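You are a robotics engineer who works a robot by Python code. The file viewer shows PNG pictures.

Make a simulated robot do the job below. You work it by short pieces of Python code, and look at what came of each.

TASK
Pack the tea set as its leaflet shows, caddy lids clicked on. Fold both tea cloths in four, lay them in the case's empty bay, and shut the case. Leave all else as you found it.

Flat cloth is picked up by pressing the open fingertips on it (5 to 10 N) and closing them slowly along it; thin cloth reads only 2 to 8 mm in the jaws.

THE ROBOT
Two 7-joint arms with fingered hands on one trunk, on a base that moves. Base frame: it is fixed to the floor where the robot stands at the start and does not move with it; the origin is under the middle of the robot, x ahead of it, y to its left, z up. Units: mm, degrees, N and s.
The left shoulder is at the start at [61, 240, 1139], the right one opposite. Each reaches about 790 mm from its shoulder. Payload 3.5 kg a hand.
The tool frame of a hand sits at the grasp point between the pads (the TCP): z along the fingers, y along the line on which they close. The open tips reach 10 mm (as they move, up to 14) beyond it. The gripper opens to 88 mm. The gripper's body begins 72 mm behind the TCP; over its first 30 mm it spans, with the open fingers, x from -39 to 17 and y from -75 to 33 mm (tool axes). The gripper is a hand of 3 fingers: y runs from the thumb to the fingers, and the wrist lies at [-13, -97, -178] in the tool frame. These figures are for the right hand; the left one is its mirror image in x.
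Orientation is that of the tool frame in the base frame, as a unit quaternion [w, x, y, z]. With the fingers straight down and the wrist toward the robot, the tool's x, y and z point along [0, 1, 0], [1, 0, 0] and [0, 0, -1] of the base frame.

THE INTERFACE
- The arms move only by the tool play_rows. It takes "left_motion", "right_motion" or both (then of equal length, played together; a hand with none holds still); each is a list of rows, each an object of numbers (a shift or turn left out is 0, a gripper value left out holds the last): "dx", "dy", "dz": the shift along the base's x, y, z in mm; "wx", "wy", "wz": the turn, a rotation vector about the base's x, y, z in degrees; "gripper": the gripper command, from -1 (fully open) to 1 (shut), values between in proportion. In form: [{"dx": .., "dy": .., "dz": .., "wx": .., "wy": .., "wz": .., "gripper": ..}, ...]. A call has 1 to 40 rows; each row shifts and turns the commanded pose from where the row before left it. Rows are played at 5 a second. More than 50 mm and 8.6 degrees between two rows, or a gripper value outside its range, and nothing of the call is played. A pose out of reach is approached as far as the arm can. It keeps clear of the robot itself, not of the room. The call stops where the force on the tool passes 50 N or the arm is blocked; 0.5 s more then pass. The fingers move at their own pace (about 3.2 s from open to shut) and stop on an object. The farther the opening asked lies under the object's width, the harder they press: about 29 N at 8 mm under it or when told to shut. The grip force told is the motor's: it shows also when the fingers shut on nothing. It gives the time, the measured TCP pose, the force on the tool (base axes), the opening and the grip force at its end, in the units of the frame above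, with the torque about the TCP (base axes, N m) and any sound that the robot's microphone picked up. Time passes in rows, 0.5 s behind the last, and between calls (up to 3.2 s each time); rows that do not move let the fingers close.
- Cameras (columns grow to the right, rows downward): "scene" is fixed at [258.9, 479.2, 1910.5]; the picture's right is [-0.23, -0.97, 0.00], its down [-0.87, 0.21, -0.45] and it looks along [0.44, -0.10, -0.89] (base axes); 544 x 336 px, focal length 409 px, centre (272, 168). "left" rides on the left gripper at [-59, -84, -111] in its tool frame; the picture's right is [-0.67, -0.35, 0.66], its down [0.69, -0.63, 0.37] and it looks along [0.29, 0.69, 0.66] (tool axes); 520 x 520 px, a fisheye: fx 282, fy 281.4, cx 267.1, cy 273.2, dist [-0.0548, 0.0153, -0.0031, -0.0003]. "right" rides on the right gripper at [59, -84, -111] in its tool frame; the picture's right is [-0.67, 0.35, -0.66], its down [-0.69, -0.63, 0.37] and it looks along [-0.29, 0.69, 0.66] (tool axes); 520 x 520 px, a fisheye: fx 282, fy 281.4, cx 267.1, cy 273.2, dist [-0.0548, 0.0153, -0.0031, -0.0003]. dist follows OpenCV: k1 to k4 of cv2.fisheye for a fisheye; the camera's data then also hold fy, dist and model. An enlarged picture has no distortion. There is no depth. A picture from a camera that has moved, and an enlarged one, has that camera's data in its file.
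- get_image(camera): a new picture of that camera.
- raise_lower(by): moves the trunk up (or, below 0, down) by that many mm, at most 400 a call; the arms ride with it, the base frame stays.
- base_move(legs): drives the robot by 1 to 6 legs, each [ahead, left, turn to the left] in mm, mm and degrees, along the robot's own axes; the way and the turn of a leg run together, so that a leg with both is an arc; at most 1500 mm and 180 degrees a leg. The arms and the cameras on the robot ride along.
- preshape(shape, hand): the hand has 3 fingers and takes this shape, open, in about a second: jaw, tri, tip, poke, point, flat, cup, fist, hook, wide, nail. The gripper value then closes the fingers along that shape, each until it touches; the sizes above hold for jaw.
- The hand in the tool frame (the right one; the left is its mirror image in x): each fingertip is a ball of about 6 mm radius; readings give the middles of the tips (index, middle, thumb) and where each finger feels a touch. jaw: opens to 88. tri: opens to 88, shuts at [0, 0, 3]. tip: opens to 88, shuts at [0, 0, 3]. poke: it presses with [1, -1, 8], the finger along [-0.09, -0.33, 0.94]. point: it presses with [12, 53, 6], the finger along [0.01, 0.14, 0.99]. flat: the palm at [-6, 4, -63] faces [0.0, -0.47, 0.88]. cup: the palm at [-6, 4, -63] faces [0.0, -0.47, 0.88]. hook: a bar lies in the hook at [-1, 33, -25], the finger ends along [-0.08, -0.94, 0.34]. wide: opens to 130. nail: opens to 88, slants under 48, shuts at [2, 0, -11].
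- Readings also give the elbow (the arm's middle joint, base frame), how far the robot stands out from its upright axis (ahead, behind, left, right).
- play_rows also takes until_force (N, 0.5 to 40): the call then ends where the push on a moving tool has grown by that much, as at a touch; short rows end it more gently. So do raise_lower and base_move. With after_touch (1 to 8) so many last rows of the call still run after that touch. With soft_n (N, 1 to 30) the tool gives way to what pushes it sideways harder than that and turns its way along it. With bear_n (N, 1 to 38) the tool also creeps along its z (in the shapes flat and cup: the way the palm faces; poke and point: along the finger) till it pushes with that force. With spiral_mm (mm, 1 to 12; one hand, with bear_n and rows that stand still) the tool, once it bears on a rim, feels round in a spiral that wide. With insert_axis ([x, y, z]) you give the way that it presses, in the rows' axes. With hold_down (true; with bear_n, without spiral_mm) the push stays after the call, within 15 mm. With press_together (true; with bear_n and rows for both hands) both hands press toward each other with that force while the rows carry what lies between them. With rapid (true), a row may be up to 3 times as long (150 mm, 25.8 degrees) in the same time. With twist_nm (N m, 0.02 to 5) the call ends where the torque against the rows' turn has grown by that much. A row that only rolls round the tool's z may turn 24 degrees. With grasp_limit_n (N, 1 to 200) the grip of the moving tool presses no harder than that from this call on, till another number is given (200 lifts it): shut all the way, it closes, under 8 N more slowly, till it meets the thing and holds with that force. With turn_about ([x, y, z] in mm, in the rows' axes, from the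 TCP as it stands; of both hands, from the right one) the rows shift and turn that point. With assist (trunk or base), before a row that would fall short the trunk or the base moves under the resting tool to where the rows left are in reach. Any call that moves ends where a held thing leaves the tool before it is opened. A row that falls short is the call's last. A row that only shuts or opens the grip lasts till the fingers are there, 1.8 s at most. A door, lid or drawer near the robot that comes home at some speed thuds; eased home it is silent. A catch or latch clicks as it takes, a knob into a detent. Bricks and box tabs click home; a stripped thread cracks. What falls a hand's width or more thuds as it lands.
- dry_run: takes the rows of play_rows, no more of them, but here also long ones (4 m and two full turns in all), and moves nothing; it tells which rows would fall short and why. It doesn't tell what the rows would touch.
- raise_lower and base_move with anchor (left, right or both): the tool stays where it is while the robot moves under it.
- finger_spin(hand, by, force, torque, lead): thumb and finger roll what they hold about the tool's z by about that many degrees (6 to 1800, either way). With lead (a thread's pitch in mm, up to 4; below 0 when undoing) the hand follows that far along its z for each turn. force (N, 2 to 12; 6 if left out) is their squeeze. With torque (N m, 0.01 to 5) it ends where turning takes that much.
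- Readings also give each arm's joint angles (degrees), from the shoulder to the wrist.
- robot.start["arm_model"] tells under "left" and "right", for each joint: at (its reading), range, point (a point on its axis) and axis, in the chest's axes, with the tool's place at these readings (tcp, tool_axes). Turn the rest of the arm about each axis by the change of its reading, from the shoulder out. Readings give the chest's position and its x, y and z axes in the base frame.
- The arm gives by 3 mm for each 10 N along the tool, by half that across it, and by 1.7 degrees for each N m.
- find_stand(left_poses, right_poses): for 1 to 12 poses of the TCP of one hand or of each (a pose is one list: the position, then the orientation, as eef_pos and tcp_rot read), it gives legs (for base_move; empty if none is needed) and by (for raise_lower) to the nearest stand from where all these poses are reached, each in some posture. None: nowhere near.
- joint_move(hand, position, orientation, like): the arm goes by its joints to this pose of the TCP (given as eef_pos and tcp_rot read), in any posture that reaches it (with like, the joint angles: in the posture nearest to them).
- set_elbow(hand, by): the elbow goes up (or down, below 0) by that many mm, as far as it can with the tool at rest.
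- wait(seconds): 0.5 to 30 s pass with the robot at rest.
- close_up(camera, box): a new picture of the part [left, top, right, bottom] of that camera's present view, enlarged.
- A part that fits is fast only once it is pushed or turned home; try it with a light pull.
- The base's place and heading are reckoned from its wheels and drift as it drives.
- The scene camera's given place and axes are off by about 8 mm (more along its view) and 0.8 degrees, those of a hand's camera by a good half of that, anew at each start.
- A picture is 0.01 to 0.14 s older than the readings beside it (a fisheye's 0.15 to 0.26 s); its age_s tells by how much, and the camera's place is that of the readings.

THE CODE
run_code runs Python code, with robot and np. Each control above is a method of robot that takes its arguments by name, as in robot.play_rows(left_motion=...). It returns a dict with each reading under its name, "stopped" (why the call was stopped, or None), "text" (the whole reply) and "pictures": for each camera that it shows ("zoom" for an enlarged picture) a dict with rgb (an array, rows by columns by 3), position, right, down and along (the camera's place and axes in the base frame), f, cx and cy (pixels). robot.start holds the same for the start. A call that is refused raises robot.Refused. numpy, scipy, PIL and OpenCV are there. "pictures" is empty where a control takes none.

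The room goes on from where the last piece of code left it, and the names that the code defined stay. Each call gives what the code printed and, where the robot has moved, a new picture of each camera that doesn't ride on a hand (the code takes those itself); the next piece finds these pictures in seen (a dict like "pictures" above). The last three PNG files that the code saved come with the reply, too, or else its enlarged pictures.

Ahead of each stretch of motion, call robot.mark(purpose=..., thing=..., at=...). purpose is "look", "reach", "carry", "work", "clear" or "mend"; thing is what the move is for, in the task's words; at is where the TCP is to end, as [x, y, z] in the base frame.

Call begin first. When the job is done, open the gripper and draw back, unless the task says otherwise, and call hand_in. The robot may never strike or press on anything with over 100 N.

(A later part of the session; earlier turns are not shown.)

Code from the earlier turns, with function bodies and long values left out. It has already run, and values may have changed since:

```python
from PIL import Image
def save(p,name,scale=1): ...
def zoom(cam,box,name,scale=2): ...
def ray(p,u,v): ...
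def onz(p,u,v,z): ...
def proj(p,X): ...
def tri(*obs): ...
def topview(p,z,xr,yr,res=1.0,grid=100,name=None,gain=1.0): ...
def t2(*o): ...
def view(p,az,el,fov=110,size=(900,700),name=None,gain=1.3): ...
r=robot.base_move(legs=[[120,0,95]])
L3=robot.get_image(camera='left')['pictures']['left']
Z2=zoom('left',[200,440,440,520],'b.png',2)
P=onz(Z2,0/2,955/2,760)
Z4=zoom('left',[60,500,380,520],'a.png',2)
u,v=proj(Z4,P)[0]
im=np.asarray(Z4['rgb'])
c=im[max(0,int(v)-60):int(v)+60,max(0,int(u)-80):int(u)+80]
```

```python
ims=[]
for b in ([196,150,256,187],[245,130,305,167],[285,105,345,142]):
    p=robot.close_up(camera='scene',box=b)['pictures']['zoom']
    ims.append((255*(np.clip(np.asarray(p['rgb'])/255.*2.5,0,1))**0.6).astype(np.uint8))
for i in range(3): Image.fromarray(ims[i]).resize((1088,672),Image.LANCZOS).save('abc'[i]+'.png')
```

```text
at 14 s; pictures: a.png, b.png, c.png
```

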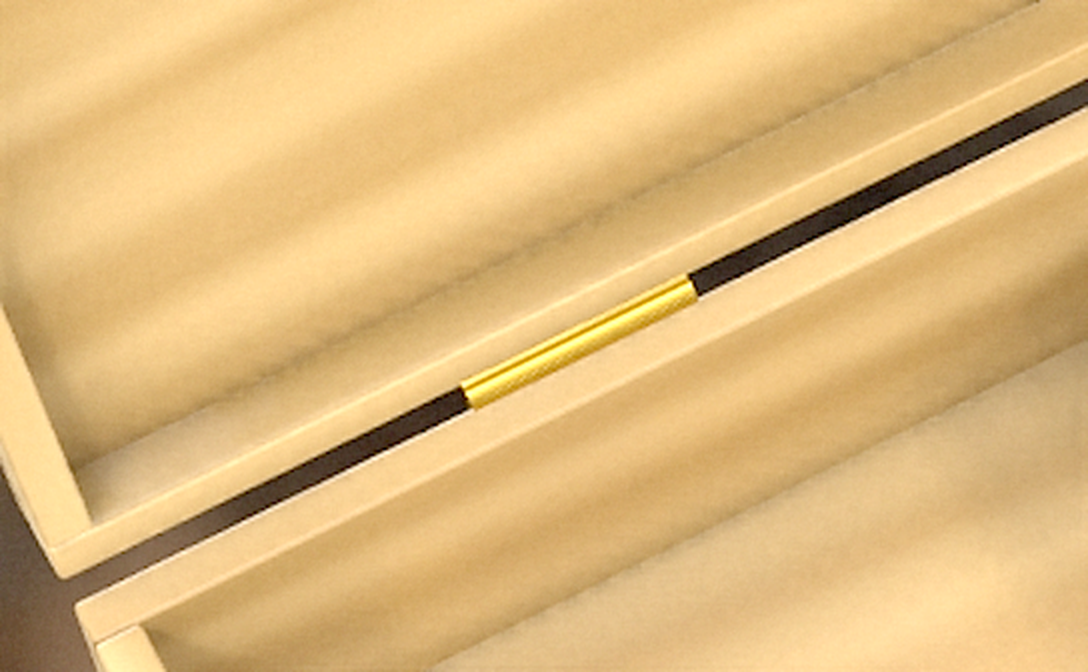

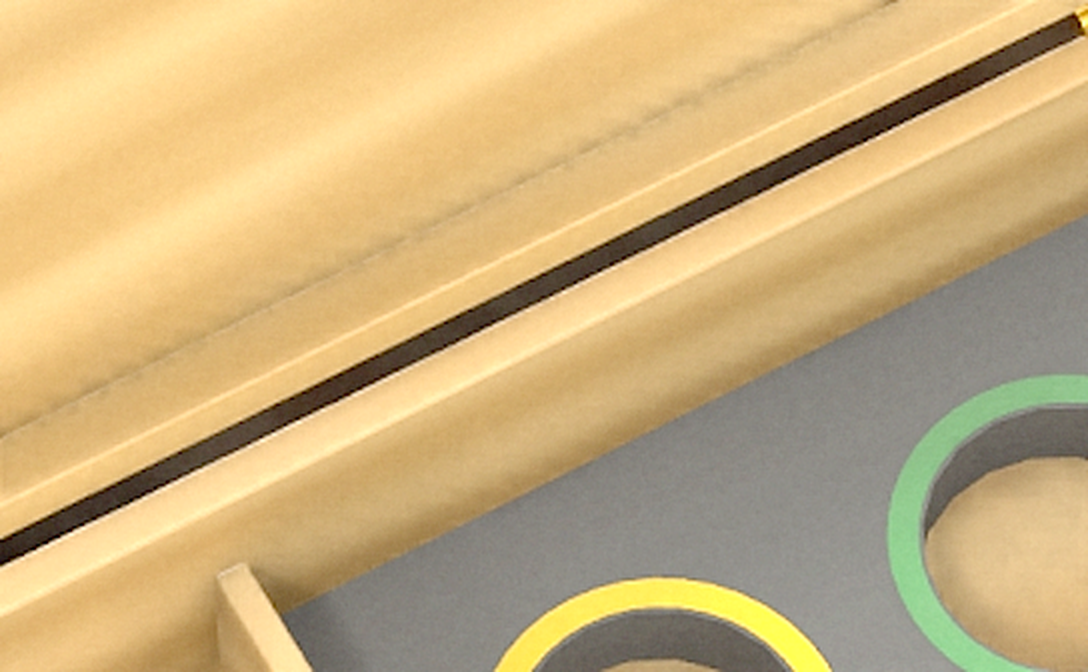

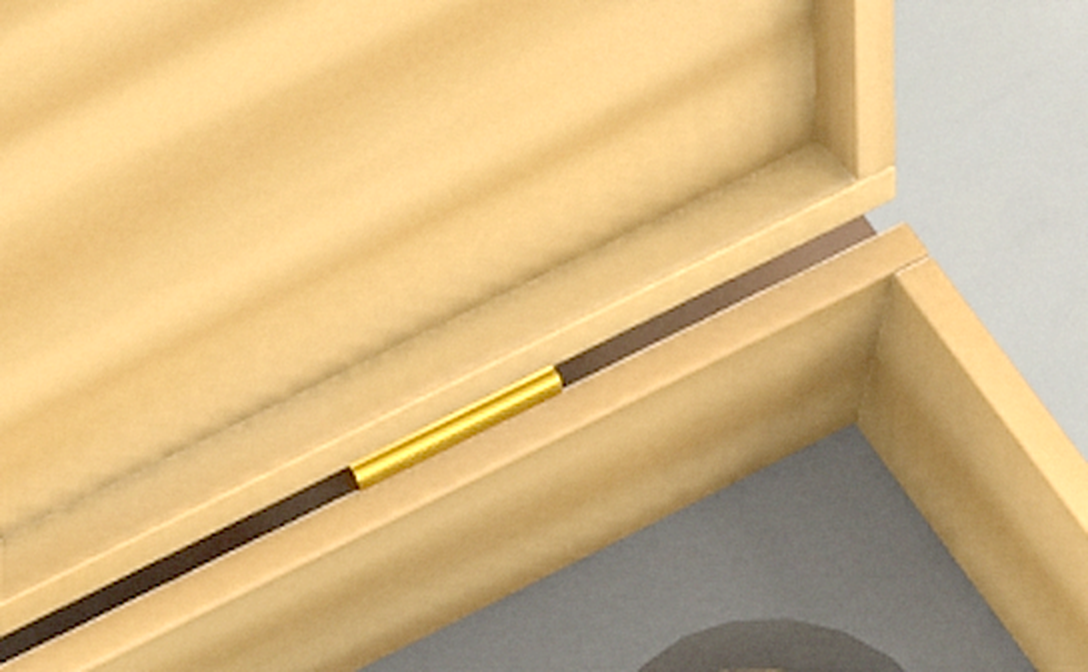

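```python
TR=zoom('right',[0,320,230,520],'a.png',2)
TL=zoom('left',[290,320,520,520],'b.png',2)
st=robot.wait.__doc__; print(st)
print([m for m in dir(robot) if not m.startswith('_')])
print(r['text'])
```

```text
None
['Refused', 'start']
time_s: 13.7
left_eef_pos: [371.7, -386.0, 1155.5]
left_tcp_rot: [0.001, 0.984, 0.179, 0.001]
left_force: [-0.3, 1.3, -1.1]
left_wrist_torque: [-0.17, 0.03, 0.05]
left_finger_gap: 87.6
left_grip_force: 0.0
left_shape: jaw
left_fingertips: [[-5.3, 48.9, 2.0], [8.3, 50.9, 2.8], [-0.1, -49.7, 1.5]]
left_joint angles: [21.1, 102.9, 24.1, 125.0, 127.4, -101.7, 76.6]
left_elbow: [448.9, -45.0, 1222.0]
right_eef_pos: [74.5, -510.3, 1151.2]
right_tcp_rot: [-0.002, 0.984, 0.18, -0.001]
right_force: [0.6, 1.2, -1.3]
right_wrist_torque: [-0.13, 0.11, -0.18]
right_finger_gap: 87.6
right_grip_force: 0.0
right_shape: jaw
right_fingertips: [[5.3, 48.9, 1.8], [-9.4, 50.1, 3.1], [-0.1, -49.7, 0.7]]
right_joint angles: [133.5, 45.8, -82.0, 114.7, -120.9, 102.7, -113.7]
right_elbow: [-243.0, -520.0, 1358.0]
trunk travel left (down, up): [-220.0, 234.0]
robot x, y, heading: [-84.5, -135.0, -69.2]
stands out: [470.0, 260.0, 600.0, 340.0]
chest position: [-73.9, -151.6, 1143.1]
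chest axes: [[0.3497, -0.9252, -0.1477], [0.9354, 0.3537, -0.0012], [0.0533, -0.1377, 0.989]]
at 14 s; pictures: a.png, b.png
```

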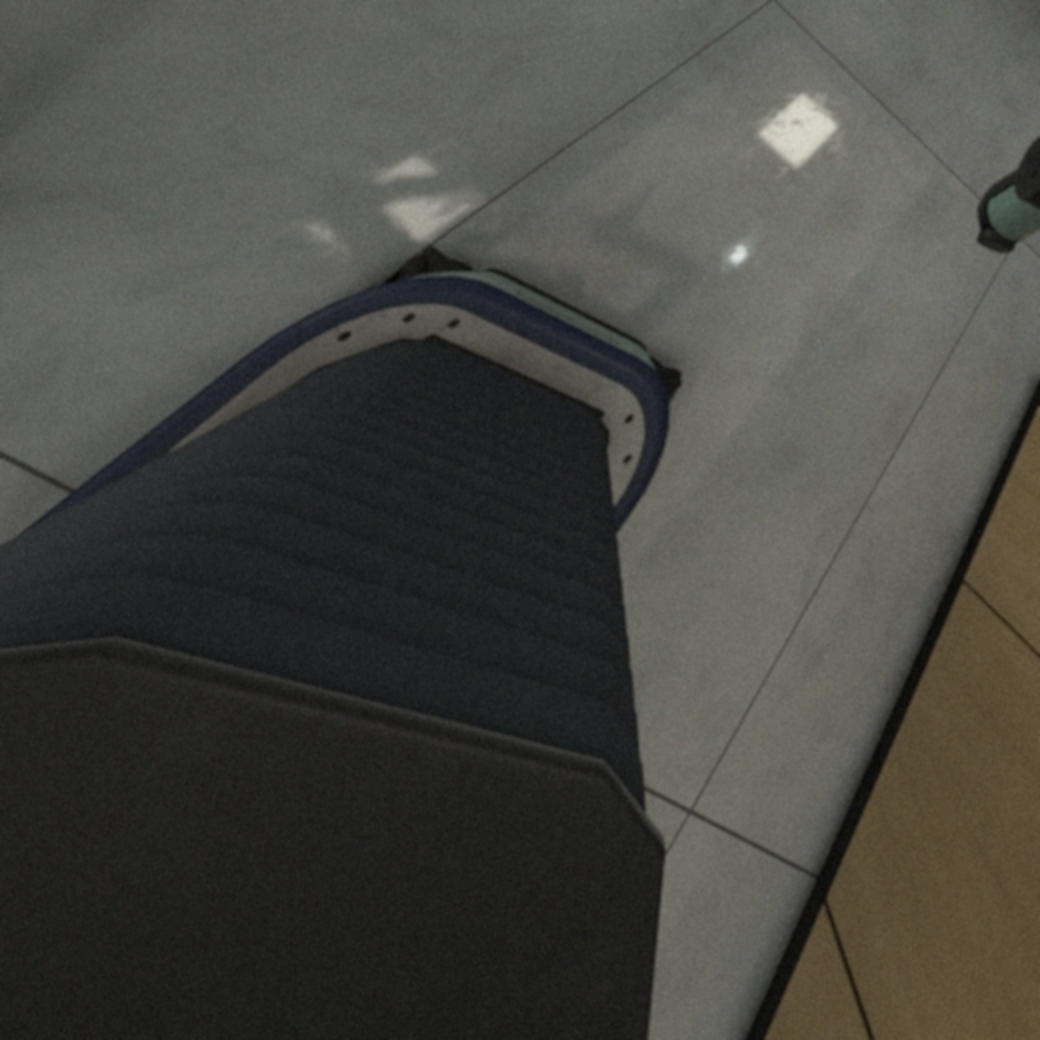

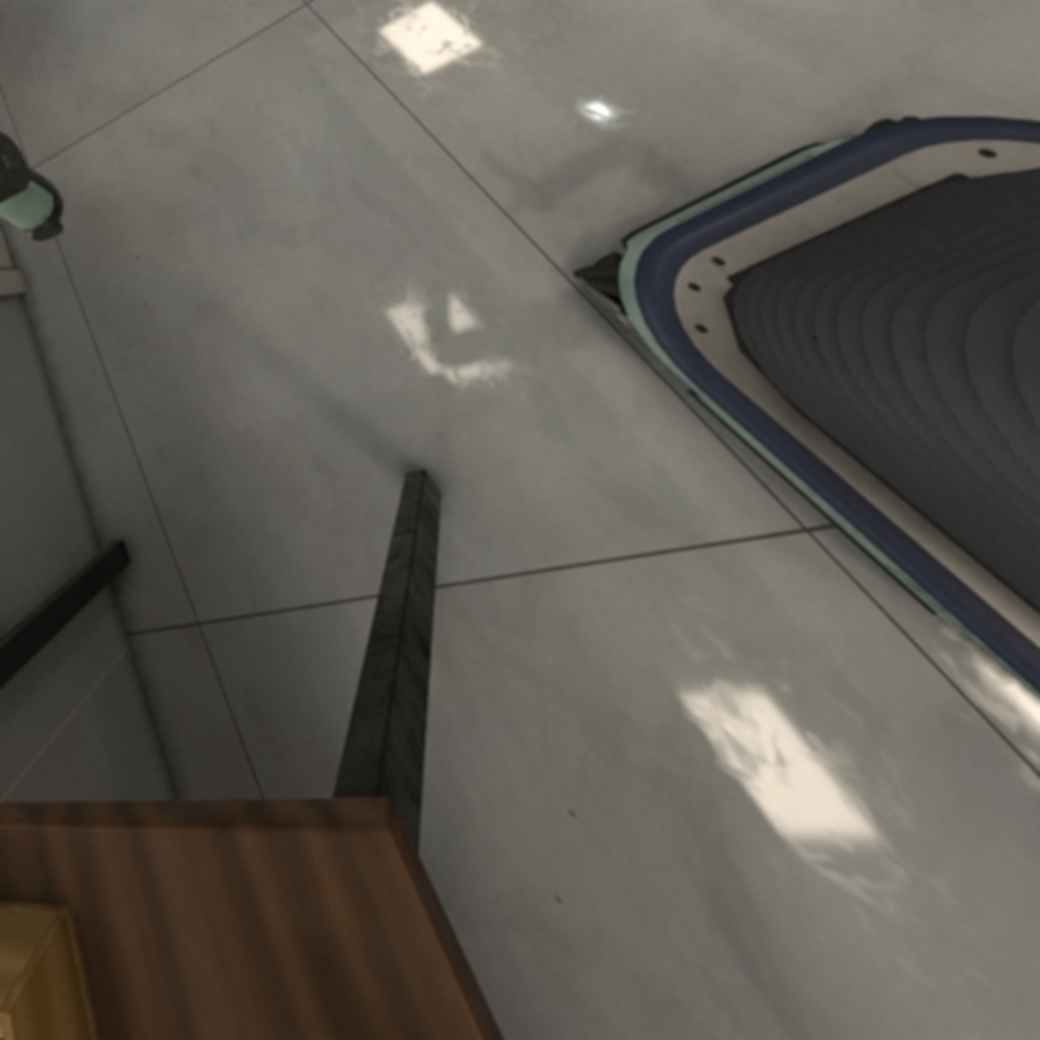

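```python
from scipy.spatial.transform import Rotation as Rot
from scipy.optimize import least_squares
bx,by,bh=r['robot x, y, heading']
def torob(P,b=(bx,by,bh)):
    return Rot.from_euler('z',-b[2],degrees=True).apply(np.array(P)-[b[0],b[1],0])
for a,b in [((453,323),(718,261)),((629,419),(987,153)),((432,337),(728,283)),((604,412),(965,177)),((430,247),(575,273))]:
    X,e=t2((TR,*a),(TL,*b)); print(torob(X).round(),e)
def sym(a,b):
    o1,d1=ray(TR,a[0]/2,a[1]/2);o2,d2=ray(TR,b[0]/2,b[1]/2)
    f=lambda t:(torob(o1+d1*t[0])-torob(o2+d2*t[1])*[1,-1,1])
    s=least_squares(f,[400,400]); return torob(o1+d1*s.x[0]).round(),s.fun.round(1)
print(sym((115,638),(605,760)),sym((432,337),(604,412)),sym((430,247),(680,378)))
for z in (700,800,900): print(torob(onz(TR,665/2,850/2,z)).round(),torob(onz(TL,1040/2,612/2,z-300)).round(), torob(onz(TR,0,545/2,z)).round())
```

```text
[188. 100. 189.] [4.1, 4.1]
[ 174. -136.  176.] [4.8, 4.8]
[165. 106. 146.] [3.6, 3.6]
[ 169. -105.  180.] [2.2, 2.2]
[215. 200. -12.] [3.4, 3.4]
(array([180.,  85., 852.]), array([ 0.9,  0. , -0.3])) (array([167., 104., 186.]), array([-0.5,  0. ,  0.1])) (array([211., 200., -20.]), array([ 9. ,  0.5, -0.7]))
[ 103. -205.  700.] [ 16. 191. 400.] [141. 150. 700.]
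[ 142. -156.  800.] [ 50. 201. 500.] [174. 136. 800.]
[ 181. -106.  900.] [ 84. 212. 600.] [206. 123. 900.]
at 14 s; pictures: none, as the robot has not moved
```

```python
AM=robot.start['arm_model']
def fk(hand,q,full=False):
    m=AM[hand]; T=np.eye(4); pts=[]
    for i in range(7):
        a=np.array(m['axis'][i]); a=a/np.linalg.norm(a); p=np.array(m['point'][i])
        pts.append(T[:3,:3]@p+T[:3,3])
        Ri=Rot.from_rotvec(a*np.radians(q[i]-m['at'][i])).as_matrix()
        Ti=np.eye(4);Ti[:3,:3]=Ri;Ti[:3,3]=p-Ri@p
        T=T@Ti
    pos=T[:3,:3]@np.array(m['tcp'])+T[:3,3]; R=T[:3,:3]@np.array(m['tool_axes']).T
    return (pos,R,np.array(pts)) if full else (pos,R)
def q2R(q): return Rot.from_quat([q[1],q[2],q[3],q[0]]).as_matrix()
def R2q(R):
    x,y,z,w=Rot.from_matrix(R).as_quat(); return [float(w),float(x),float(y),float(z)]
DOWN=np.array([[0,1,0],[1,0,0],[0,0,-1.]]).T
def Rz(a): return Rot.from_euler('z',a,degrees=True).as_matrix()
def Ry(a): return Rot.from_euler('y',a,degrees=True).as_matrix()
def Rx(a): return Rot.from_euler('x',a,degrees=True).as_matrix()
s=robot.start
C=np.array(s['chest axes']).T; c0=np.array(s['chest position'])
for h in ('left','right'):
    p,R=fk(h,s[h+'_joint angles']); print(C@p+c0,s[h+'_eef_pos'],(C@R).round(2).tolist())
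TH=15.5; O=np.array([452,-55,0.])
def T2B(P): return Rz(TH)@np.array(P,float)+O
def B2T(P): return Rz(-TH)@(np.array(P,float)-O)
for P,yaw in [((585,150,765),90),((585,400,765),90),((585,270,765),0),((430,270,790),0)]:
    pose=list(T2B(P))+R2q(Rz(TH+yaw)@DOWN)
    f=robot.find_stand(right_poses=[[float(x) for x in pose]]); print(P,f['text'])
```

```text
[ 390.64937604  334.0113086  1158.21105494] [393.6, 335.6, 1155.5] [[0.0, 1.0, 0.0], [1.0, -0.0, 0.0], [0.0, 0.0, -1.0]]
[ 402.62607693   12.25939815 1153.21460052] [405.1, 13.7, 1150.9] [[-0.0, 1.0, 0.0], [1.0, 0.0, 0.0], [0.0, 0.0, -1.0]]
(585, 150, 765) legs: [[375.0, 825.0, 0.0], [0.0, 0.0, -90.0]]
by: 0.0
(585, 400, 765) legs: [[375.0, 825.0, 0.0], [0.0, 0.0, -90.0]]
by: 0.0
(585, 270, 765) legs: [[-300.0, 450.0, 0.0], [0.0, 0.0, 90.0]]
by: -100.0
(430, 270, 790) legs: [[-300.0, 450.0, 0.0], [0.0, 0.0, 60.0]]
by: -100.0
at 14 s; pictures: scene
```

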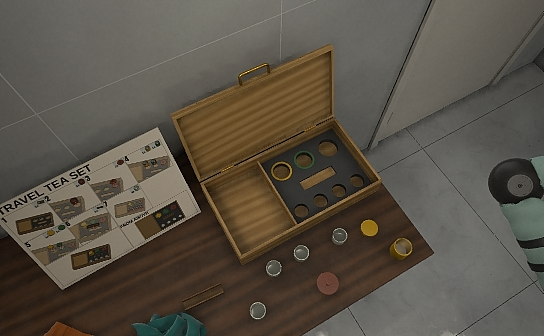

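```python
robot.mark(purpose='reach',thing="case lid's handle",at=[372,-386,1055])
r=robot.raise_lower(by=-110); print(r['text'])
print(torob(r['chest position'],r['robot x, y, heading']))
```

```text
time_s: 15.6
left_eef_pos: [371.1, -384.5, 1047.2]
left_tcp_rot: [0.003, 0.984, 0.179, 0.001]
left_force: [0.2, -2.0, -0.9]
left_wrist_torque: [0.09, 0.17, -0.03]
left_finger_gap: 87.6
left_grip_force: 0.0
left_shape: jaw
left_fingertips: [[-5.3, 48.9, 2.0], [8.3, 50.9, 2.8], [-0.1, -49.7, 1.5]]
left_joint angles: [8.1, 97.8, 58.3, 128.8, 139.4, -118.3, 86.8]
left_elbow: [469.0, -80.0, 1068.0]
right_eef_pos: [74.0, -508.9, 1043.0]
right_tcp_rot: [0.0, 0.984, 0.18, -0.001]
right_force: [1.2, -0.2, -1.4]
right_wrist_torque: [-0.14, -0.03, -0.13]
right_finger_gap: 87.6
right_grip_force: 0.0
right_shape: jaw
right_fingertips: [[5.3, 48.9, 1.8], [-9.4, 50.1, 3.1], [-0.1, -49.7, 0.7]]
right_joint angles: [146.4, 47.9, -77.7, 119.9, -119.6, 110.7, -111.9]
right_elbow: [-227.0, -556.0, 1242.0]
the right forearm leant on something, up to 7 N
trunk travel left (down, up): [-110.0, 344.0]
robot x, y, heading: [-84.5, -135.0, -69.2]
stands out: [470.0, 260.0, 600.0, 340.0]
chest position: [-56.8, -197.2, 1021.0]
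chest axes: [[0.336, -0.8898, -0.3087], [0.9354, 0.3536, -0.0012], [0.1102, -0.2884, 0.9512]]
[  67.98261993    3.80701817 1021.        ]
at 16 s; pictures: scene
```

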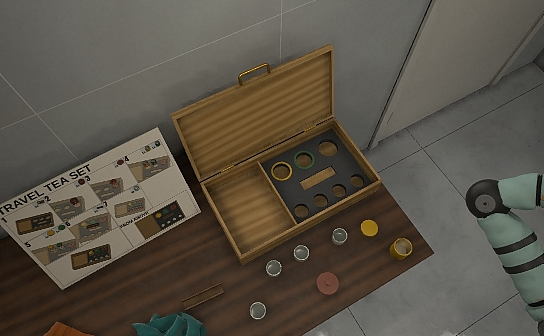

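```python
TR=zoom('right',[0,320,230,520],'a.png',2)
TL=zoom('left',[290,260,520,520],'b.png',2)
zoom('scene',[424,140,544,300],'c.png',2)
C=np.array(r['chest axes']).T; c0=np.array(r['chest position'])
for h in ('left','right'):
    p,R,pts=fk(h,r[h+'_joint angles'],True); print(h,pts.round().tolist(),p.round())
```

```text
left [[37.0, 172.0, 1.0], [40.0, 239.0, 1.0], [42.0, 328.0, 14.0], [58.0, 533.0, 69.0], [93.0, 486.0, 146.0], [151.0, 345.0, 266.0], [196.0, 345.0, 235.0]] [299. 332. 128.]
right [[37.0, -175.0, 1.0], [48.0, -231.0, 35.0], [91.0, -256.0, 111.0], [194.0, -287.0, 295.0], [193.0, -191.0, 302.0], [164.0, -3.0, 266.0], [209.0, -3.0, 234.0]] [311.  10. 127.]
at 16 s; pictures: a.png, b.png, c.png
```

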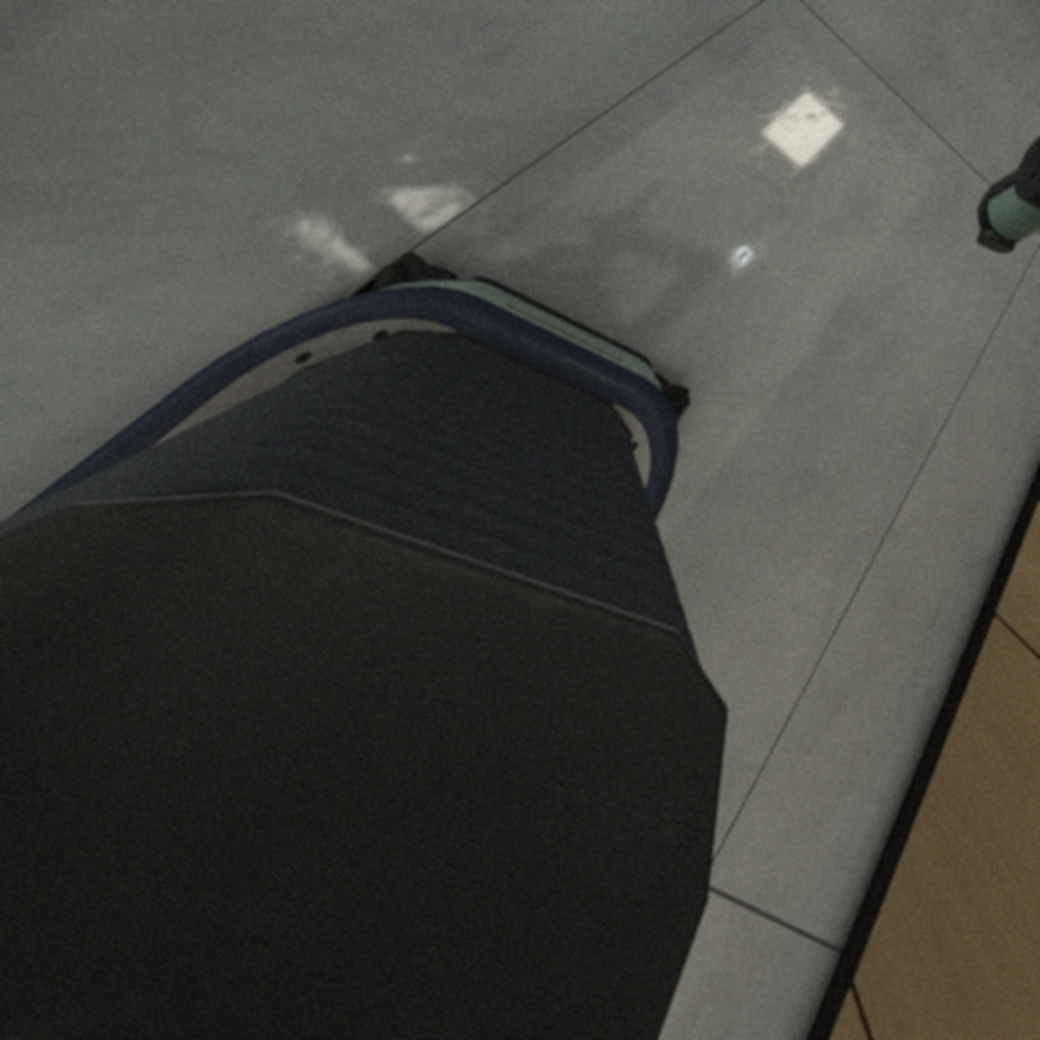

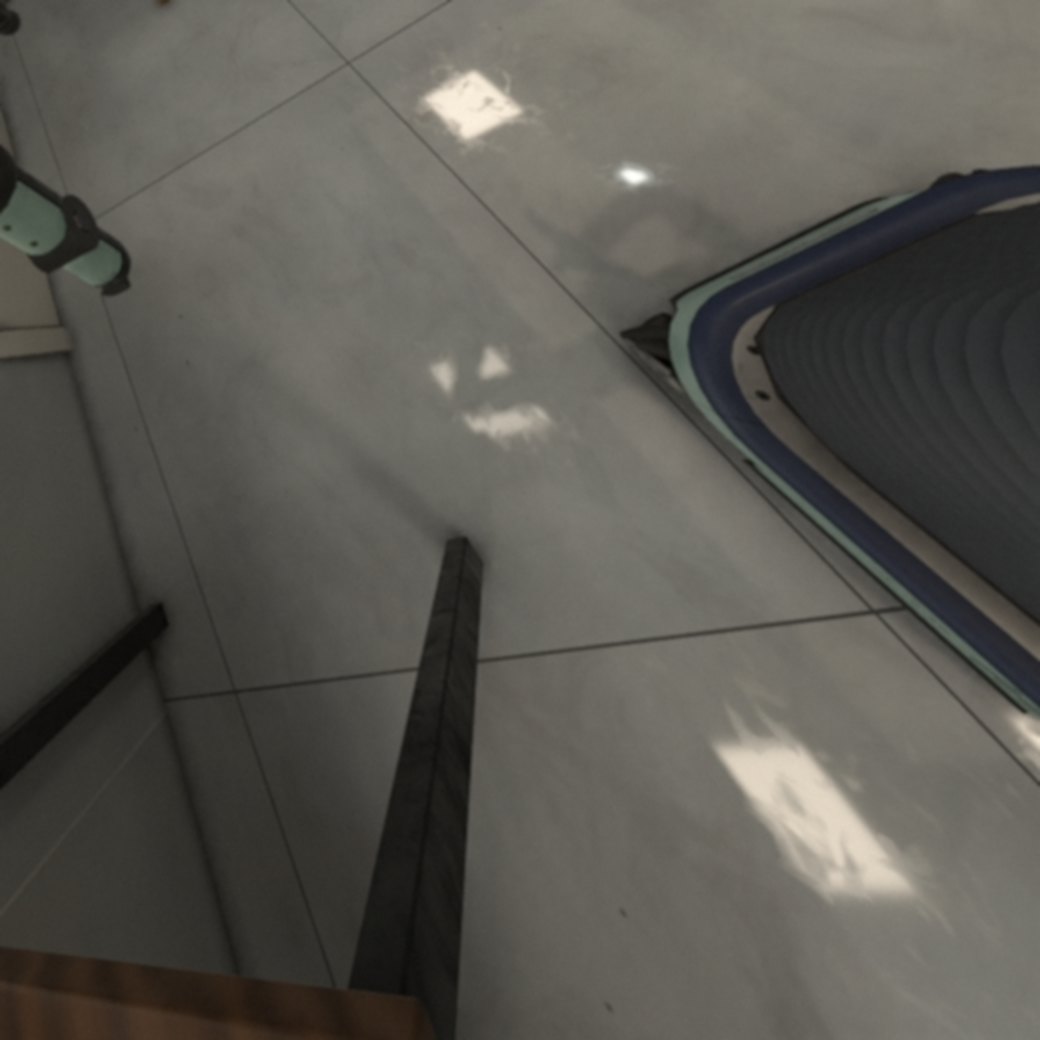

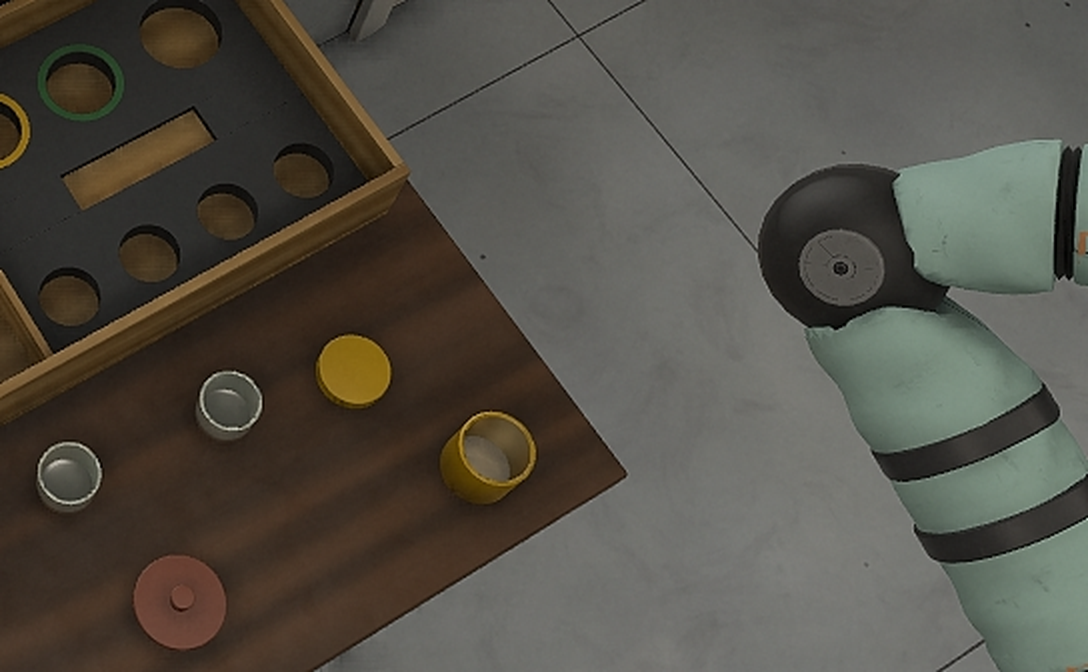

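```python
print(sym((275,492),(680,633)))
for z in (700,750,800): print(torob(onz(TR,726/2,710/2,z)).round(),torob(onz(TR,65/2,505/2,z)).round())
def chest_of(rr): return np.array(rr['chest axes']).T, np.array(rr['chest position'])
Cr=Rz(-bh)@C; cr=torob(c0); print(Cr.round(3),cr)
def ik(hand,P,R,C,c,q0,w=0.02,qref=None):
    lo,hi=np.array(AM[hand]['range']).T
    Pc=C.T@(np.array(P)-c); Rc=C.T@R
    qref=np.array(q0 if qref is None else qref,float)
    def f(q):
        p,Rq=fk(hand,q)
        return np.r_[p-Pc,np.degrees(Rot.from_matrix(Rq@Rc.T).as_rotvec())*3,w*(q-qref)]
    s=least_squares(f,np.clip(q0,lo+2.1,hi-2.1),bounds=(lo+2,hi-2),max_nfev=60)
    e=s.fun; pts=fk(hand,s.x,True)[2]
    return s.x,np.linalg.norm(e[:3]),np.linalg.norm(e[3:6])/3,C@pts[3]+c
def stand(X,Y,phi): return Rz(phi)@Cr, Rz(phi)@cr+[X,Y,0]
q0=[50,50,-40,70,-100,60,-60]
for (X,Y,phi) in [(-250,480,0),(-270,450,20),(-275,400,35)]:
    Cc,cc=stand(X,Y,phi); print('stand',X,Y,phi,(Cc@[44,-235,20]+cc).round())
    for name,P,R in [('behind',(590,100,760),Rz(0)@DOWN),('behind',(590,270,760),Rz(0)@DOWN),('behind',(590,450,760),Rz(20)@DOWN),('hopen',(600,270,1095),Ry(-45)@DOWN),('hshut',(211,270,825),Ry(-45)@DOWN),('caddy',(50,85,780),DOWN),('cup',(60,520,770),Rz(60)@DOWN)]:
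        q,e,a,el=ik('right',P,R,Cc,cc,q0); print(name,P,q.round(),round(e,1),round(a,1),el.round())
```

```text
(array([215.,  84., 747.]), array([ 1.7,  0. , -0.4]))
[ 184. -146.  700.] [187. 132. 700.]
[ 199. -122.  750.] [202. 126. 750.]
[214. -97. 800.] [216. 119. 800.]
[[ 0.951  0.002  0.309]
 [-0.002  1.     0.001]
 [-0.309 -0.001  0.951]] [  67.98261993    3.80701817 1021.        ]
stand -250 480 0 [-134.  249. 1027.]
behind (590, 100, 760) [  96.   45. -100.   29.  -90.   32. -170.] 28.6 12.3 [160. 143. 994.]
behind (590, 270, 760) [ 100.   28.  -99.   19.  -91.   41. -170.] 17.0 5.8 [178. 237. 985.]
behind (590, 450, 760) [ 103.   15. -101.   20.  -91.   34. -170.] 33.8 11.1 [172. 307. 984.]
hopen (600, 270, 1095) [ 112.   52.  -73.   58. -154.   42. -132.] 0.0 0.0 [ 152.  136. 1094.]
hshut (211, 270, 825) [  -6.   33.    5.  142. -162.   32. -170.] 25.7 19.9 [-226.   75.  771.]
caddy (50, 85, 780) [  96.  145. -120.  142. -112.   23. -167.] 19.8 7.2 [-263.   -3. 1116.]
cup (60, 520, 770) [  72.   32.  -69.  142.   69. -105.   87.] 0.3 0.1 [129. 175. 868.]
stand -270 450 20 [ -82.  272. 1027.]
behind (590, 100, 760) [  85.   74.  -93.   43.  -90.   34. -170.] 13.4 8.0 [ 190.  122. 1014.]
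behind (590, 270, 760) [  83.   59.  -67.   41. -121.   55. -168.] 0.0 0.0 [217. 190. 982.]
behind (590, 450, 760) [  99.   43. -101.   35.  -91.   40. -170.] 7.3 3.7 [ 231.  293. 1006.]
hopen (600, 270, 1095) [  93.   82.  -55.   78. -160.   53. -135.] 0.0 0.0 [ 175.  105. 1074.]
hshut (211, 270, 825) [ -26.  145.   26.  142. -162.   93.  -74.] 63.1 33.2 [ 122.  157. 1195.]
caddy (50, 85, 780) [  55.  145. -109.  142. -162.    9.  -94.] 44.8 15.7 [ -81.   36. 1205.]
cup (60, 520, 770) [  83.   49.  -75.  142. -162.   97. -138.] 26.8 9.3 [222. 237. 953.]
stand -275 400 35 [ -48.  277. 1027.]
behind (590, 100, 760) [  58.   93.  -69.   53.  -90.   35. -170.] 7.0 4.8 [ 205.  100. 1025.]
behind (590, 270, 760) [  66.   81.  -59.   60. -122.   54. -154.] 0.0 0.0 [234. 149. 999.]
behind (590, 450, 760) [  81.   62.  -65.   48. -119.   54. -170.] 0.0 0.0 [262. 256. 983.]
hopen (600, 270, 1095) [  67.  103.  -37.   87. -159.   55. -128.] 0.0 0.0 [ 182.   87. 1092.]
hshut (211, 270, 825) [ -35.  145.   28.  142. -162.  116.  -71.] 73.1 36.6 [ 195.  223. 1173.]
caddy (50, 85, 780) [  40.  145. -145.  142.  -80.  -61. -156.] 16.3 6.4 [  19.   70. 1226.]
cup (60, 520, 770) [  82.   54.  -73.  142. -162.  104. -133.] 36.7 13.1 [259. 293. 962.]
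at 16 s; pictures: none, as the robot has not moved
```

```python
q0=[50,50,-40,70,70,-60,20]
for (X,Y,phi) in [(-265,330,0),(-275,280,25),(-275,400,30)]:
    Cc,cc=stand(X,Y,phi); print('stand',X,Y,phi,(Cc@[44,-235,20]+cc).round())
    for name,P,R in [('behind',(590,100,760),Rz(0)@DOWN),('behind',(590,270,760),Rz(10)@DOWN),('behind',(590,450,760),Rz(20)@DOWN),('hopen',(600,270,1095),Ry(-45)@DOWN),('hmid',(420,270,1110),Ry(-45)@DOWN),('hmid',(280,270,1000),Ry(-35)@DOWN),('hshut',(211,270,825),Ry(-30)@DOWN),('down',(330,600,770),Rz(45)@DOWN),('pot hole',(450,100,790),DOWN),('caddy',(50,85,780),DOWN),('cup',(60,520,770),Rz(60)@DOWN)]:
        q,e,a,el=ik('right',P,R,Cc,cc,q0); print(name,P,q.round(),round(e,1),round(a,1),el.round())
```

```text
stand -265 330 0 [-149.   99. 1027.]
behind (590, 100, 760) [ 95.  25. -51.  11.  73. -45.  20.] 26.2 7.3 [162.  94. 975.]
behind (590, 270, 760) [ 99.  12. -66.  11.  79. -41.  26.] 38.7 10.1 [154. 165. 974.]
behind (590, 450, 760) [102.   0. -74.  11.  75. -31.  33.] 82.1 17.5 [132. 227. 969.]
hopen (600, 270, 1095) [111.  22. -43.  35.  27. -50.  61.] 0.0 0.0 [ 162.  132. 1064.]
hmid (420, 270, 1110) [  88.   24.  -21.  100.   34. -107.   73.] 0.0 0.0 [157.  77. 954.]
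hmid (280, 270, 1000) [  64.   -7.  -13.  130.   21. -133.   60.] 0.0 0.0 [ 62. 192. 813.]
hshut (211, 270, 825) [  29.    4.  -36.  138.    1. -110.   65.] 0.0 0.0 [-77. 103. 717.]
down (330, 600, 770) [107. -20. -48.  12.  69. -56.  23.] 1.3 0.4 [ 72. 315. 986.]
pot hole (450, 100, 790) [ 72.  47. -37.  77.  68. -85.  60.] 0.0 0.0 [106. -50. 918.]
caddy (50, 85, 780) [-64. 118.  61. 142.  76. -57.  92.] 49.3 17.8 [ -69. -177. 1105.]
cup (60, 520, 770) [  68.   -0.  -62.  112.   63. -113.   76.] 0.0 0.0 [ 74. 178. 820.]
stand -275 280 25 [ -72.  119. 1027.]
behind (590, 100, 760) [ 67.  60. -31.  46.  72. -66.  41.] 0.0 0.0 [213.  21. 943.]
behind (590, 270, 760) [ 81.  43. -38.  36.  66. -65.  40.] 0.0 0.0 [232. 128. 949.]
behind (590, 450, 760) [ 95.  22. -51.  11.  67. -46.  30.] 26.5 7.3 [206. 257. 975.]
hopen (600, 270, 1095) [ 85.  53. -21.  74.  29. -77.  66.] 0.0 0.0 [238.  87. 993.]
hmid (420, 270, 1110) [  74.   51.   -9.  118.   50. -128.   87.] 0.0 0.0 [228.  71. 948.]
hmid (280, 270, 1000) [  96.   76.  -52.  142.  113. -162.  167.] 14.9 4.6 [ 213.    5. 1072.]
hshut (211, 270, 825) [  8. -21. -22. 142. -38. -84.  42.] 22.4 7.2 [-155.  205.  733.]
down (330, 600, 770) [ 82.  17. -44.  66.  59. -84.  58.] 0.0 0.0 [187. 251. 905.]
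pot hole (450, 100, 790) [ 40.  85. -24.  99.  76. -75.  76.] 0.0 0.0 [ 139. -104.  985.]
caddy (50, 85, 780) [-64.  47.  40. 142.  97. -38.  15.] 73.8 28.7 [-222. -170. 1020.]
cup (60, 520, 770) [  60.   14.  -52.  123.   66. -128.   93.] 0.0 0.0 [129. 208. 800.]
stand -275 400 30 [ -59.  258. 1027.]
behind (590, 100, 760) [ 55.  72. -22.  36.  88. -60.  17.] 0.0 0.0 [207. 112. 956.]
behind (590, 270, 760) [ 62.  65. -29.  52.  78. -65.  34.] 0.0 0.0 [223. 153. 942.]
behind (590, 450, 760) [ 80.  45. -36.  36.  70. -64.  31.] 0.0 0.0 [245. 280. 948.]
hopen (600, 270, 1095) [ 62.  74.  -4.  83.  43. -71.  59.] 0.0 0.0 [216. 117. 989.]
hmid (420, 270, 1110) [  48.   63.   26.  126.   61. -119.   73.] 0.0 0.0 [197. 112. 921.]
hmid (280, 270, 1000) [ -50.   96.   90.  142.   86. -101.  112.] 27.6 9.6 [  68.  -14. 1095.]
hshut (211, 270, 825) [-64. 106.  19. 142. -19. -88. 170.] 71.0 18.2 [  97.    3. 1085.]
down (330, 600, 770) [ 65.  45. -40. 100.  68. -91.  67.] 0.0 0.0 [222. 246. 885.]
pot hole (450, 100, 790) [  5.  69.  29.  92.  78. -83.  47.] 0.0 0.0 [ 85.   3. 909.]
caddy (50, 85, 780) [  61.  145. -145.  142.  -64.  -41.  170.] 62.3 6.0 [ -40.   12. 1191.]
cup (60, 520, 770) [  17.  -21.  -24.  142.   45. -155.   45.] 20.7 6.1 [-118.  359.  734.]
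at 16 s; pictures: none, as the robot has not moved
```

```python
def chest_rob(t):
    pitch=8.5-t*(9.5/110); return Ry(pitch), np.array([18-t*50/110,0,1143+t*122/110])
def stand(X,Y,phi,t=-110):
    Cr,cr=chest_rob(t); return Rz(phi)@Cr, Rz(phi)@cr+[X,Y,0]
poses=[('b100',(590,100,760),Rz(0)@DOWN),('b270',(590,270,760),Rz(15)@DOWN),('b400',(590,400,760),Rz(25)@DOWN),('hopen',(600,270,1095),Ry(-45)@DOWN),('hm1',(420,270,1110),Ry(-45)@DOWN),('hm2',(280,270,1000),Ry(-35)@DOWN),('hshut',(211,270,825),Ry(-30)@DOWN),('down',(330,600,770),Rz(45)@DOWN)]
for (X,Y,phi,t) in [(-265,280,30,-50),(-265,250,30,-70),(-265,220,30,-110),(-265,250,40,-50),(-265,280,40,0)]:
    Cc,cc=stand(X,Y,phi,t); print('stand',X,Y,phi,t,(Cc@[44,-235,20]+cc).round())
    for name,P,R in poses:
        q,e,a,el=ik('right',P,R,Cc,cc,[60,65,-35,80,70,-70,40]); print('  ',name,q.round(),round(e,1),round(a,1),el.round())
```

```text
stand -265 280 30 -50 [ -71.  121. 1097.]
   b100 [ 58.  57. -33.  36.  71. -54.  34.] 0.0 0.0 [214.  43. 991.]
   b270 [ 76.  38. -37.  13.  71. -48.  16.] 0.4 0.1 [ 227.  175. 1009.]
   b400 [ 83.  29. -67.  11.  90. -37.  16.] 24.0 6.1 [ 211.  232. 1010.]
   hopen [ 69.  60. -26.  79.  27. -74.  77.] 0.0 0.0 [ 231.   58. 1041.]
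   hm1 [  54.   52.   -7.  123.   40. -121.   88.] 0.0 0.0 [208.  49. 970.]
   hm2 [  75.   74.  -53.  142.   99. -162.  169.] 24.3 5.8 [ 221.   12. 1089.]
   hshut [-12. -21. -14. 142. -31. -64.  37.] 1.6 0.4 [-208.  166.  813.]
   down [ 73.  19. -49.  60.  54. -71.  56.] 0.0 0.0 [179. 250. 955.]
stand -265 250 30 -70 [ -63.   95. 1074.]
   b100 [ 58.  60. -33.  47.  69. -60.  45.] 0.0 0.0 [220.   5. 973.]
   b270 [ 75.  42. -38.  29.  67. -56.  31.] 0.0 0.0 [236. 126. 980.]
   b400 [ 87.  28. -68.  11.  89. -40.  20.] 21.3 5.7 [217. 220. 999.]
   hopen [ 76.  58. -28.  78.  28. -78.  77.] 0.0 0.0 [ 244.   54. 1029.]
   hm1 [  63.   49.   -9.  121.   42. -128.   89.] 0.0 0.0 [228.  58. 960.]
   hm2 [ 161.   59. -145.  142.   83.  -99.  170.] 12.0 4.8 [ 135.   80. 1320.]
   hshut [ -5. -21. -20. 142. -36. -72.  41.] 2.4 0.7 [-186.  152.  786.]
   down [ 79.  16. -49.  56.  56. -73.  57.] 0.0 0.0 [182. 249. 948.]
stand -265 220 30 -110 [ -47.   74. 1026.]
   b100 [ 61.  66. -32.  60.  71. -70.  56.] 0.0 0.0 [233. -36. 942.]
   b270 [ 77.  48. -37.  45.  66. -68.  45.] 0.0 0.0 [255.  81. 940.]
   b400 [ 94.  28. -54.  11.  78. -50.  23.] 11.9 3.5 [232. 213. 977.]
   hopen [ 86.  57. -28.  77.  32. -85.  76.] 0.0 0.0 [ 265.   54. 1006.]
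   hm1 [  76.   42.   -7.  118.   44. -137.   86.] 0.0 0.0 [252.  96. 931.]
   hm2 [ 168.   61. -137.  142.   94. -108.  170.] 6.0 2.1 [ 141.   51. 1280.]
   hshut [  8. -21. -27. 142. -41. -89.  47.] 9.2 3.1 [-138.  155.  734.]
   down [ 87.  16. -48.  57.  59. -80.  61.] 0.0 0.0 [197. 246. 924.]
stand -265 250 40 -50 [ -46.  127. 1097.]
   b100 [ 41.  71. -29.  51.  74. -53.  46.] 0.0 0.0 [ 225.    5. 1000.]
   b270 [ 58.  56. -35.  43.  69. -56.  38.] 0.0 0.0 [247. 105. 985.]
   b400 [ 78.  37. -49.  11.  80. -43.  15.] 8.6 2.4 [ 235.  240. 1011.]
   hopen [ 57.  71. -17.  86.  30. -79.  82.] 0.0 0.0 [ 249.   43. 1043.]
   hm1 [  45.   57.    4.  128.   44. -128.   91.] 0.0 0.0 [229.  54. 964.]
   hm2 [  67.   83.  -43.  142.  108. -162.  170.] 38.0 9.8 [ 244.   18. 1101.]
   hshut [-14. -21. -12. 142. -41. -64.  48.] 9.5 2.9 [-197.  140.  817.]
   down [ 67.  30. -46.  69.  55. -76.  63.] 0.0 0.0 [207. 242. 948.]
stand -265 280 40 0 [ -65.  141. 1156.]
   b100 [ 49.  56. -29.  18.  77. -41.  17.] 0.1 0.0 [ 222.   98. 1033.]
   b270 [ 63.  44. -47.  11.  85. -37.  10.] 5.6 1.4 [ 224.  189. 1039.]
   b400 [ 67.  35. -42.  11.  71. -33.  12.] 28.7 6.4 [ 211.  243. 1039.]
   hopen [ 47.  68. -18.  83.  22. -70.  84.] 0.0 0.0 [ 223.   49. 1075.]
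   hm1 [  29.   59.    3.  127.   34. -113.   91.] 0.0 0.0 [ 186.   23. 1005.]
   hm2 [  19.   10.    0.  142.   -2. -118.   64.] 23.8 6.3 [ 30. 154. 851.]
   hshut [  -7.   34.  -29.  137.  -10. -109.  109.] 0.0 0.0 [ -4. -23. 885.]
   down [ 60.  27. -48.  60.  50. -64.  57.] 0.0 0.0 [180. 253. 989.]
at 16 s; pictures: none, as the robot has not moved
```

```python
def ik2(hand,P,R,C,c,q0,zel=930):
    lo,hi=np.array(AM[hand]['range']).T
    Pc=C.T@(np.array(P)-c); Rc=C.T@R; mid=(lo+hi)/2; half=(hi-lo)/2
    def f(q):
        p,Rq,pts=fk(hand,q,True); el=C@pts[3]+c
        return np.r_[p-Pc,np.degrees(Rot.from_matrix(Rq@Rc.T).as_rotvec())*3,0.5*((q-mid)/half)**3,0.02*max(0,zel-el[2])]
    s=least_squares(f,np.clip(q0,lo+2.1,hi-2.1),bounds=(lo+2,hi-2),max_nfev=80)
    e=s.fun; pts=fk(hand,s.x,True)[2]
    return s.x,np.linalg.norm(e[:3]),np.linalg.norm(e[3:6])/3,C@pts[3]+c
def arc(a,rad=295): return np.array([506-rad*np.cos(np.radians(a)),270,820+rad*np.sin(np.radians(a))])
for (X,Y,phi,t) in [(-260,330,0,-110),(-260,260,10,-110),(-255,300,10,-50),(-255,250,15,-30)]:
    Cc,cc=stand(X,Y,phi,t); print('stand',X,Y,phi,t,(Cc@[44,-235,20]+cc).round())
    q=[90,40,-40,40,40,-50,60]
    for a,tl in [(108,50),(85,50),(60,50),(40,50),(20,45),(0,40)]:
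        q,e,an,el=ik2('right',arc(a),Ry(-tl)@DOWN,Cc,cc,q); print('  ',a,q.round(),round(e,1),round(an,1),el.round())
```

```text
stand -260 330 0 -110 [-144.   95. 1026.]
   108 [106.  23. -39.  45.  17. -53.  66.] 0.0 0.0 [ 171.  114. 1040.]
   85 [ 92.  28. -28.  88.  25. -88.  72.] 0.0 0.0 [166.  65. 975.]
   60 [  82.   30.  -31.  119.   35. -118.   89.] 0.0 0.0 [151.  38. 930.]
   40 [  81.   38.  -47.  136.   47. -140.  119.] 0.0 0.0 [142.   3. 929.]
   20 [  48.   14.  -41.  142.    6. -123.   80.] 1.1 0.3 [ 26.  72. 760.]
   0 [  82.   40.  -89.  139.   57. -160.  170.] 0.0 0.0 [136.  -5. 921.]
stand -260 260 10 -110 [-105.   49. 1026.]
   108 [ 99.  28. -30.  56.  13. -66.  68.] 0.0 0.0 [ 208.   85. 1012.]
   85 [ 87.  25. -19.  92.  19. -97.  69.] 0.0 0.0 [199.  76. 947.]
   60 [  82.   31.  -31.  120.   38. -132.   97.] 0.0 0.0 [195.  41. 929.]
   40 [  76.   30.  -43.  136.   52. -162.  126.] 0.0 0.0 [182.  37. 895.]
   20 [  60.   22.  -51.  141.   34. -162.  122.] 0.1 0.0 [124.  44. 808.]
   0 [  57.   30.  -68.  137.   37. -162.  145.] 0.1 0.0 [117.   1. 805.]
stand -255 300 10 -50 [-127.   84. 1097.]
   108 [ 90.  35. -46.  57.  14. -58.  81.] 0.0 0.0 [ 187.   77. 1070.]
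   85 [ 73.  32. -25.  95.  17. -88.  74.] 0.0 0.0 [167.  54. 987.]
   60 [  61.   30.  -28.  123.   21. -114.   85.] 0.0 0.0 [137.  39. 930.]
   40 [  59.   38.  -47.  137.   26. -134.  112.] 0.0 0.0 [127.   1. 929.]
   20 [  58.   41.  -67.  140.   34. -151.  141.] 0.0 0.0 [120. -12. 926.]
   0 [  60.   41.  -86.  131.   33. -148.  158.] 0.0 0.0 [119. -12. 924.]
stand -255 250 15 -30 [-118.   43. 1121.]
   108 [ 88.  35. -50.  55.  13. -60.  89.] 0.0 0.0 [ 195.   60. 1091.]
   85 [ 69.  28. -23.  93.  10. -89.  76.] 0.0 0.0 [170.  48. 991.]
   60 [  57.   24.  -28.  120.   11. -112.   84.] 0.0 0.0 [134.  40. 930.]
   40 [  54.   32.  -48.  131.   18. -134.  112.] 0.0 0.0 [130.   1. 928.]
   20 [  54.   35.  -67.  132.   30. -152.  142.] 0.0 0.0 [125. -10. 924.]
   0 [  55.   35.  -83.  123.   32. -150.  160.] 0.0 0.0 [123. -10. 923.]
at 16 s; pictures: none, as the robot has not moved
```

```python
ST={}
def upd(rr):
    ST.update({k:v for k,v in rr.items() if k not in('pictures',)}); return rr
def brief(rr,hands=('right',)):
    upd(rr); out=f"t={rr['time_s']} stop={rr['stopped']}"
    for h in hands:
        out+=f"\n {h}: T{B2T(rr[h+'_eef_pos']).round(1)} F{(Rz(-TH)@np.array(rr[h+'_force'])).round(1)} gap {rr[h+'_finger_gap']} grip {rr[h+'_grip_force']} elbow {B2T(rr[h+'_elbow']).round()} q{np.round(rr[h+'_joint angles']).astype(int).tolist()}"
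    keys=('time_s','left_','right_','trunk travel','robot x','stands out','chest ')
    for l in rr['text'].split('\n'):
        if not l.startswith(keys) or 'touch' in l or 'mean' in l: out+='\n  > '+l
    print(out); return rr
def leg_to(X,Y,phi):
    x,y,h=ST['robot x, y, heading']; P=T2B([X,Y,0]); d=Rz(-h)@(P-[x,y,0]); w=(phi+TH-h+180)%360-180; a=np.radians(w)
    if abs(a)<1e-4: return [float(d[0]),float(d[1]),float(w)]
    V=np.array([[np.sin(a),-(1-np.cos(a))],[1-np.cos(a),np.sin(a)]])/a
    v=np.linalg.solve(V,d[:2]); return [float(v[0]),float(v[1]),float(w)]
robot.mark(purpose='reach',thing="case lid's handle",at=[float(x) for x in T2B([260,250,1130])])
brief(robot.raise_lower(by=70))
x,y,h=ST['robot x, y, heading']; C,c0=chest_of(ST)
Pr=Rz(h)@np.array([510,-130,1130])+[x,y,0]; Rr=Rz(h-15)@Ry(-45)@DOWN
q,e,an,el=ik2('right',Pr,Rr,C,c0,[60,40,-30,110,20,-110,80],zel=1000); print(q.round(),e,an,torob(el))
```

```text
t=17.0 stop=None
 right: T[-485.1 -339.  1109.8] F[ 0.2  0.4 -1.8] gap 87.6 grip 0.0 elbow [-792. -259. 1335.] q[143, 47, -87, 117, -115, 97, -110]
[  67.   18.  -23.  134.   48. -162.  105.] 0.025125986312635556 0.00934025812208515 [ 354.70700037 -258.18580794  955.46262401]
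at 17 s; pictures: scene
```

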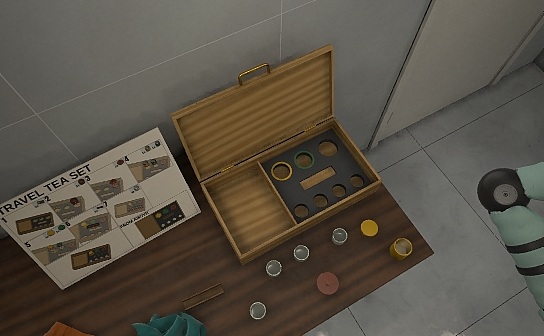

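```python
Pr=Rz(h)@np.array([640,-160,1140])+[x,y,0]; Rr=Rz(h-15)@Ry(-45)@DOWN
q,e,an,el=ik2('right',Pr,Rr,C,c0,[60,40,-30,110,20,-110,80],zel=1000); print(q.round(),e,an,torob(el))
fl=lambda v:[float(a) for a in v]
robot.mark(purpose='reach',thing="case lid's handle",at=fl(T2B([395,250,1140])))
r=brief(robot.joint_move(hand='right',position=fl(Pr),orientation=R2q(Rr),like=fl(q)))
if not r['stopped']:
    lg=leg_to(-275,240,15); print(lg)
    r=brief(robot.base_move(legs=[lg]),('left','right')); print(B2T(list(r['robot x, y, heading'][:2])+[0]),r['robot x, y, heading'])
    L4=robot.get_image(camera='left')['pictures']['left']; R4=robot.get_image(camera='right')['pictures']['right']
    save(L4,'a.png',2); save(R4,'b.png',2)
```

```text
[  71.   31.  -23.  110.   31. -117.   84.] 0.0003494630616309378 0.00011906730198911242 [ 364.91390761 -313.23275487  999.78949784]
t=21.4 stop=None
 right: T[-638.3 -585.3 1140.6] F[-1.6 -0.4 -2.2] gap 87.8 grip 0.1 elbow [-888. -322. 1121.] q[89, 54, -52, 112, 52, -115, 113]
[133.02396365437056, 333.5775630009646, 99.69999999999999]
t=26.2 stop=None
 left: T[  12.4  663.4 1115.9] F[ 1.3  0.9 -0.4] gap 87.6 grip 0.0 elbow [-315.  776. 1174.] q[5, 102, 45, 126, 130, -104, 78]
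 right: T[ 379.   248.7 1140.6] F[-0.  -1.1 -1.2] gap 87.8 grip 0.1 elbow [ 165.  -43. 1121.] q[89, 54, -52, 112, 52, -115, 113]
  > cut short: leg 1
[-276.18577601  238.58465401    0.        ] [122.1, 101.1, 30.6]
at 26 s; pictures: scene, a.png, b.png
```

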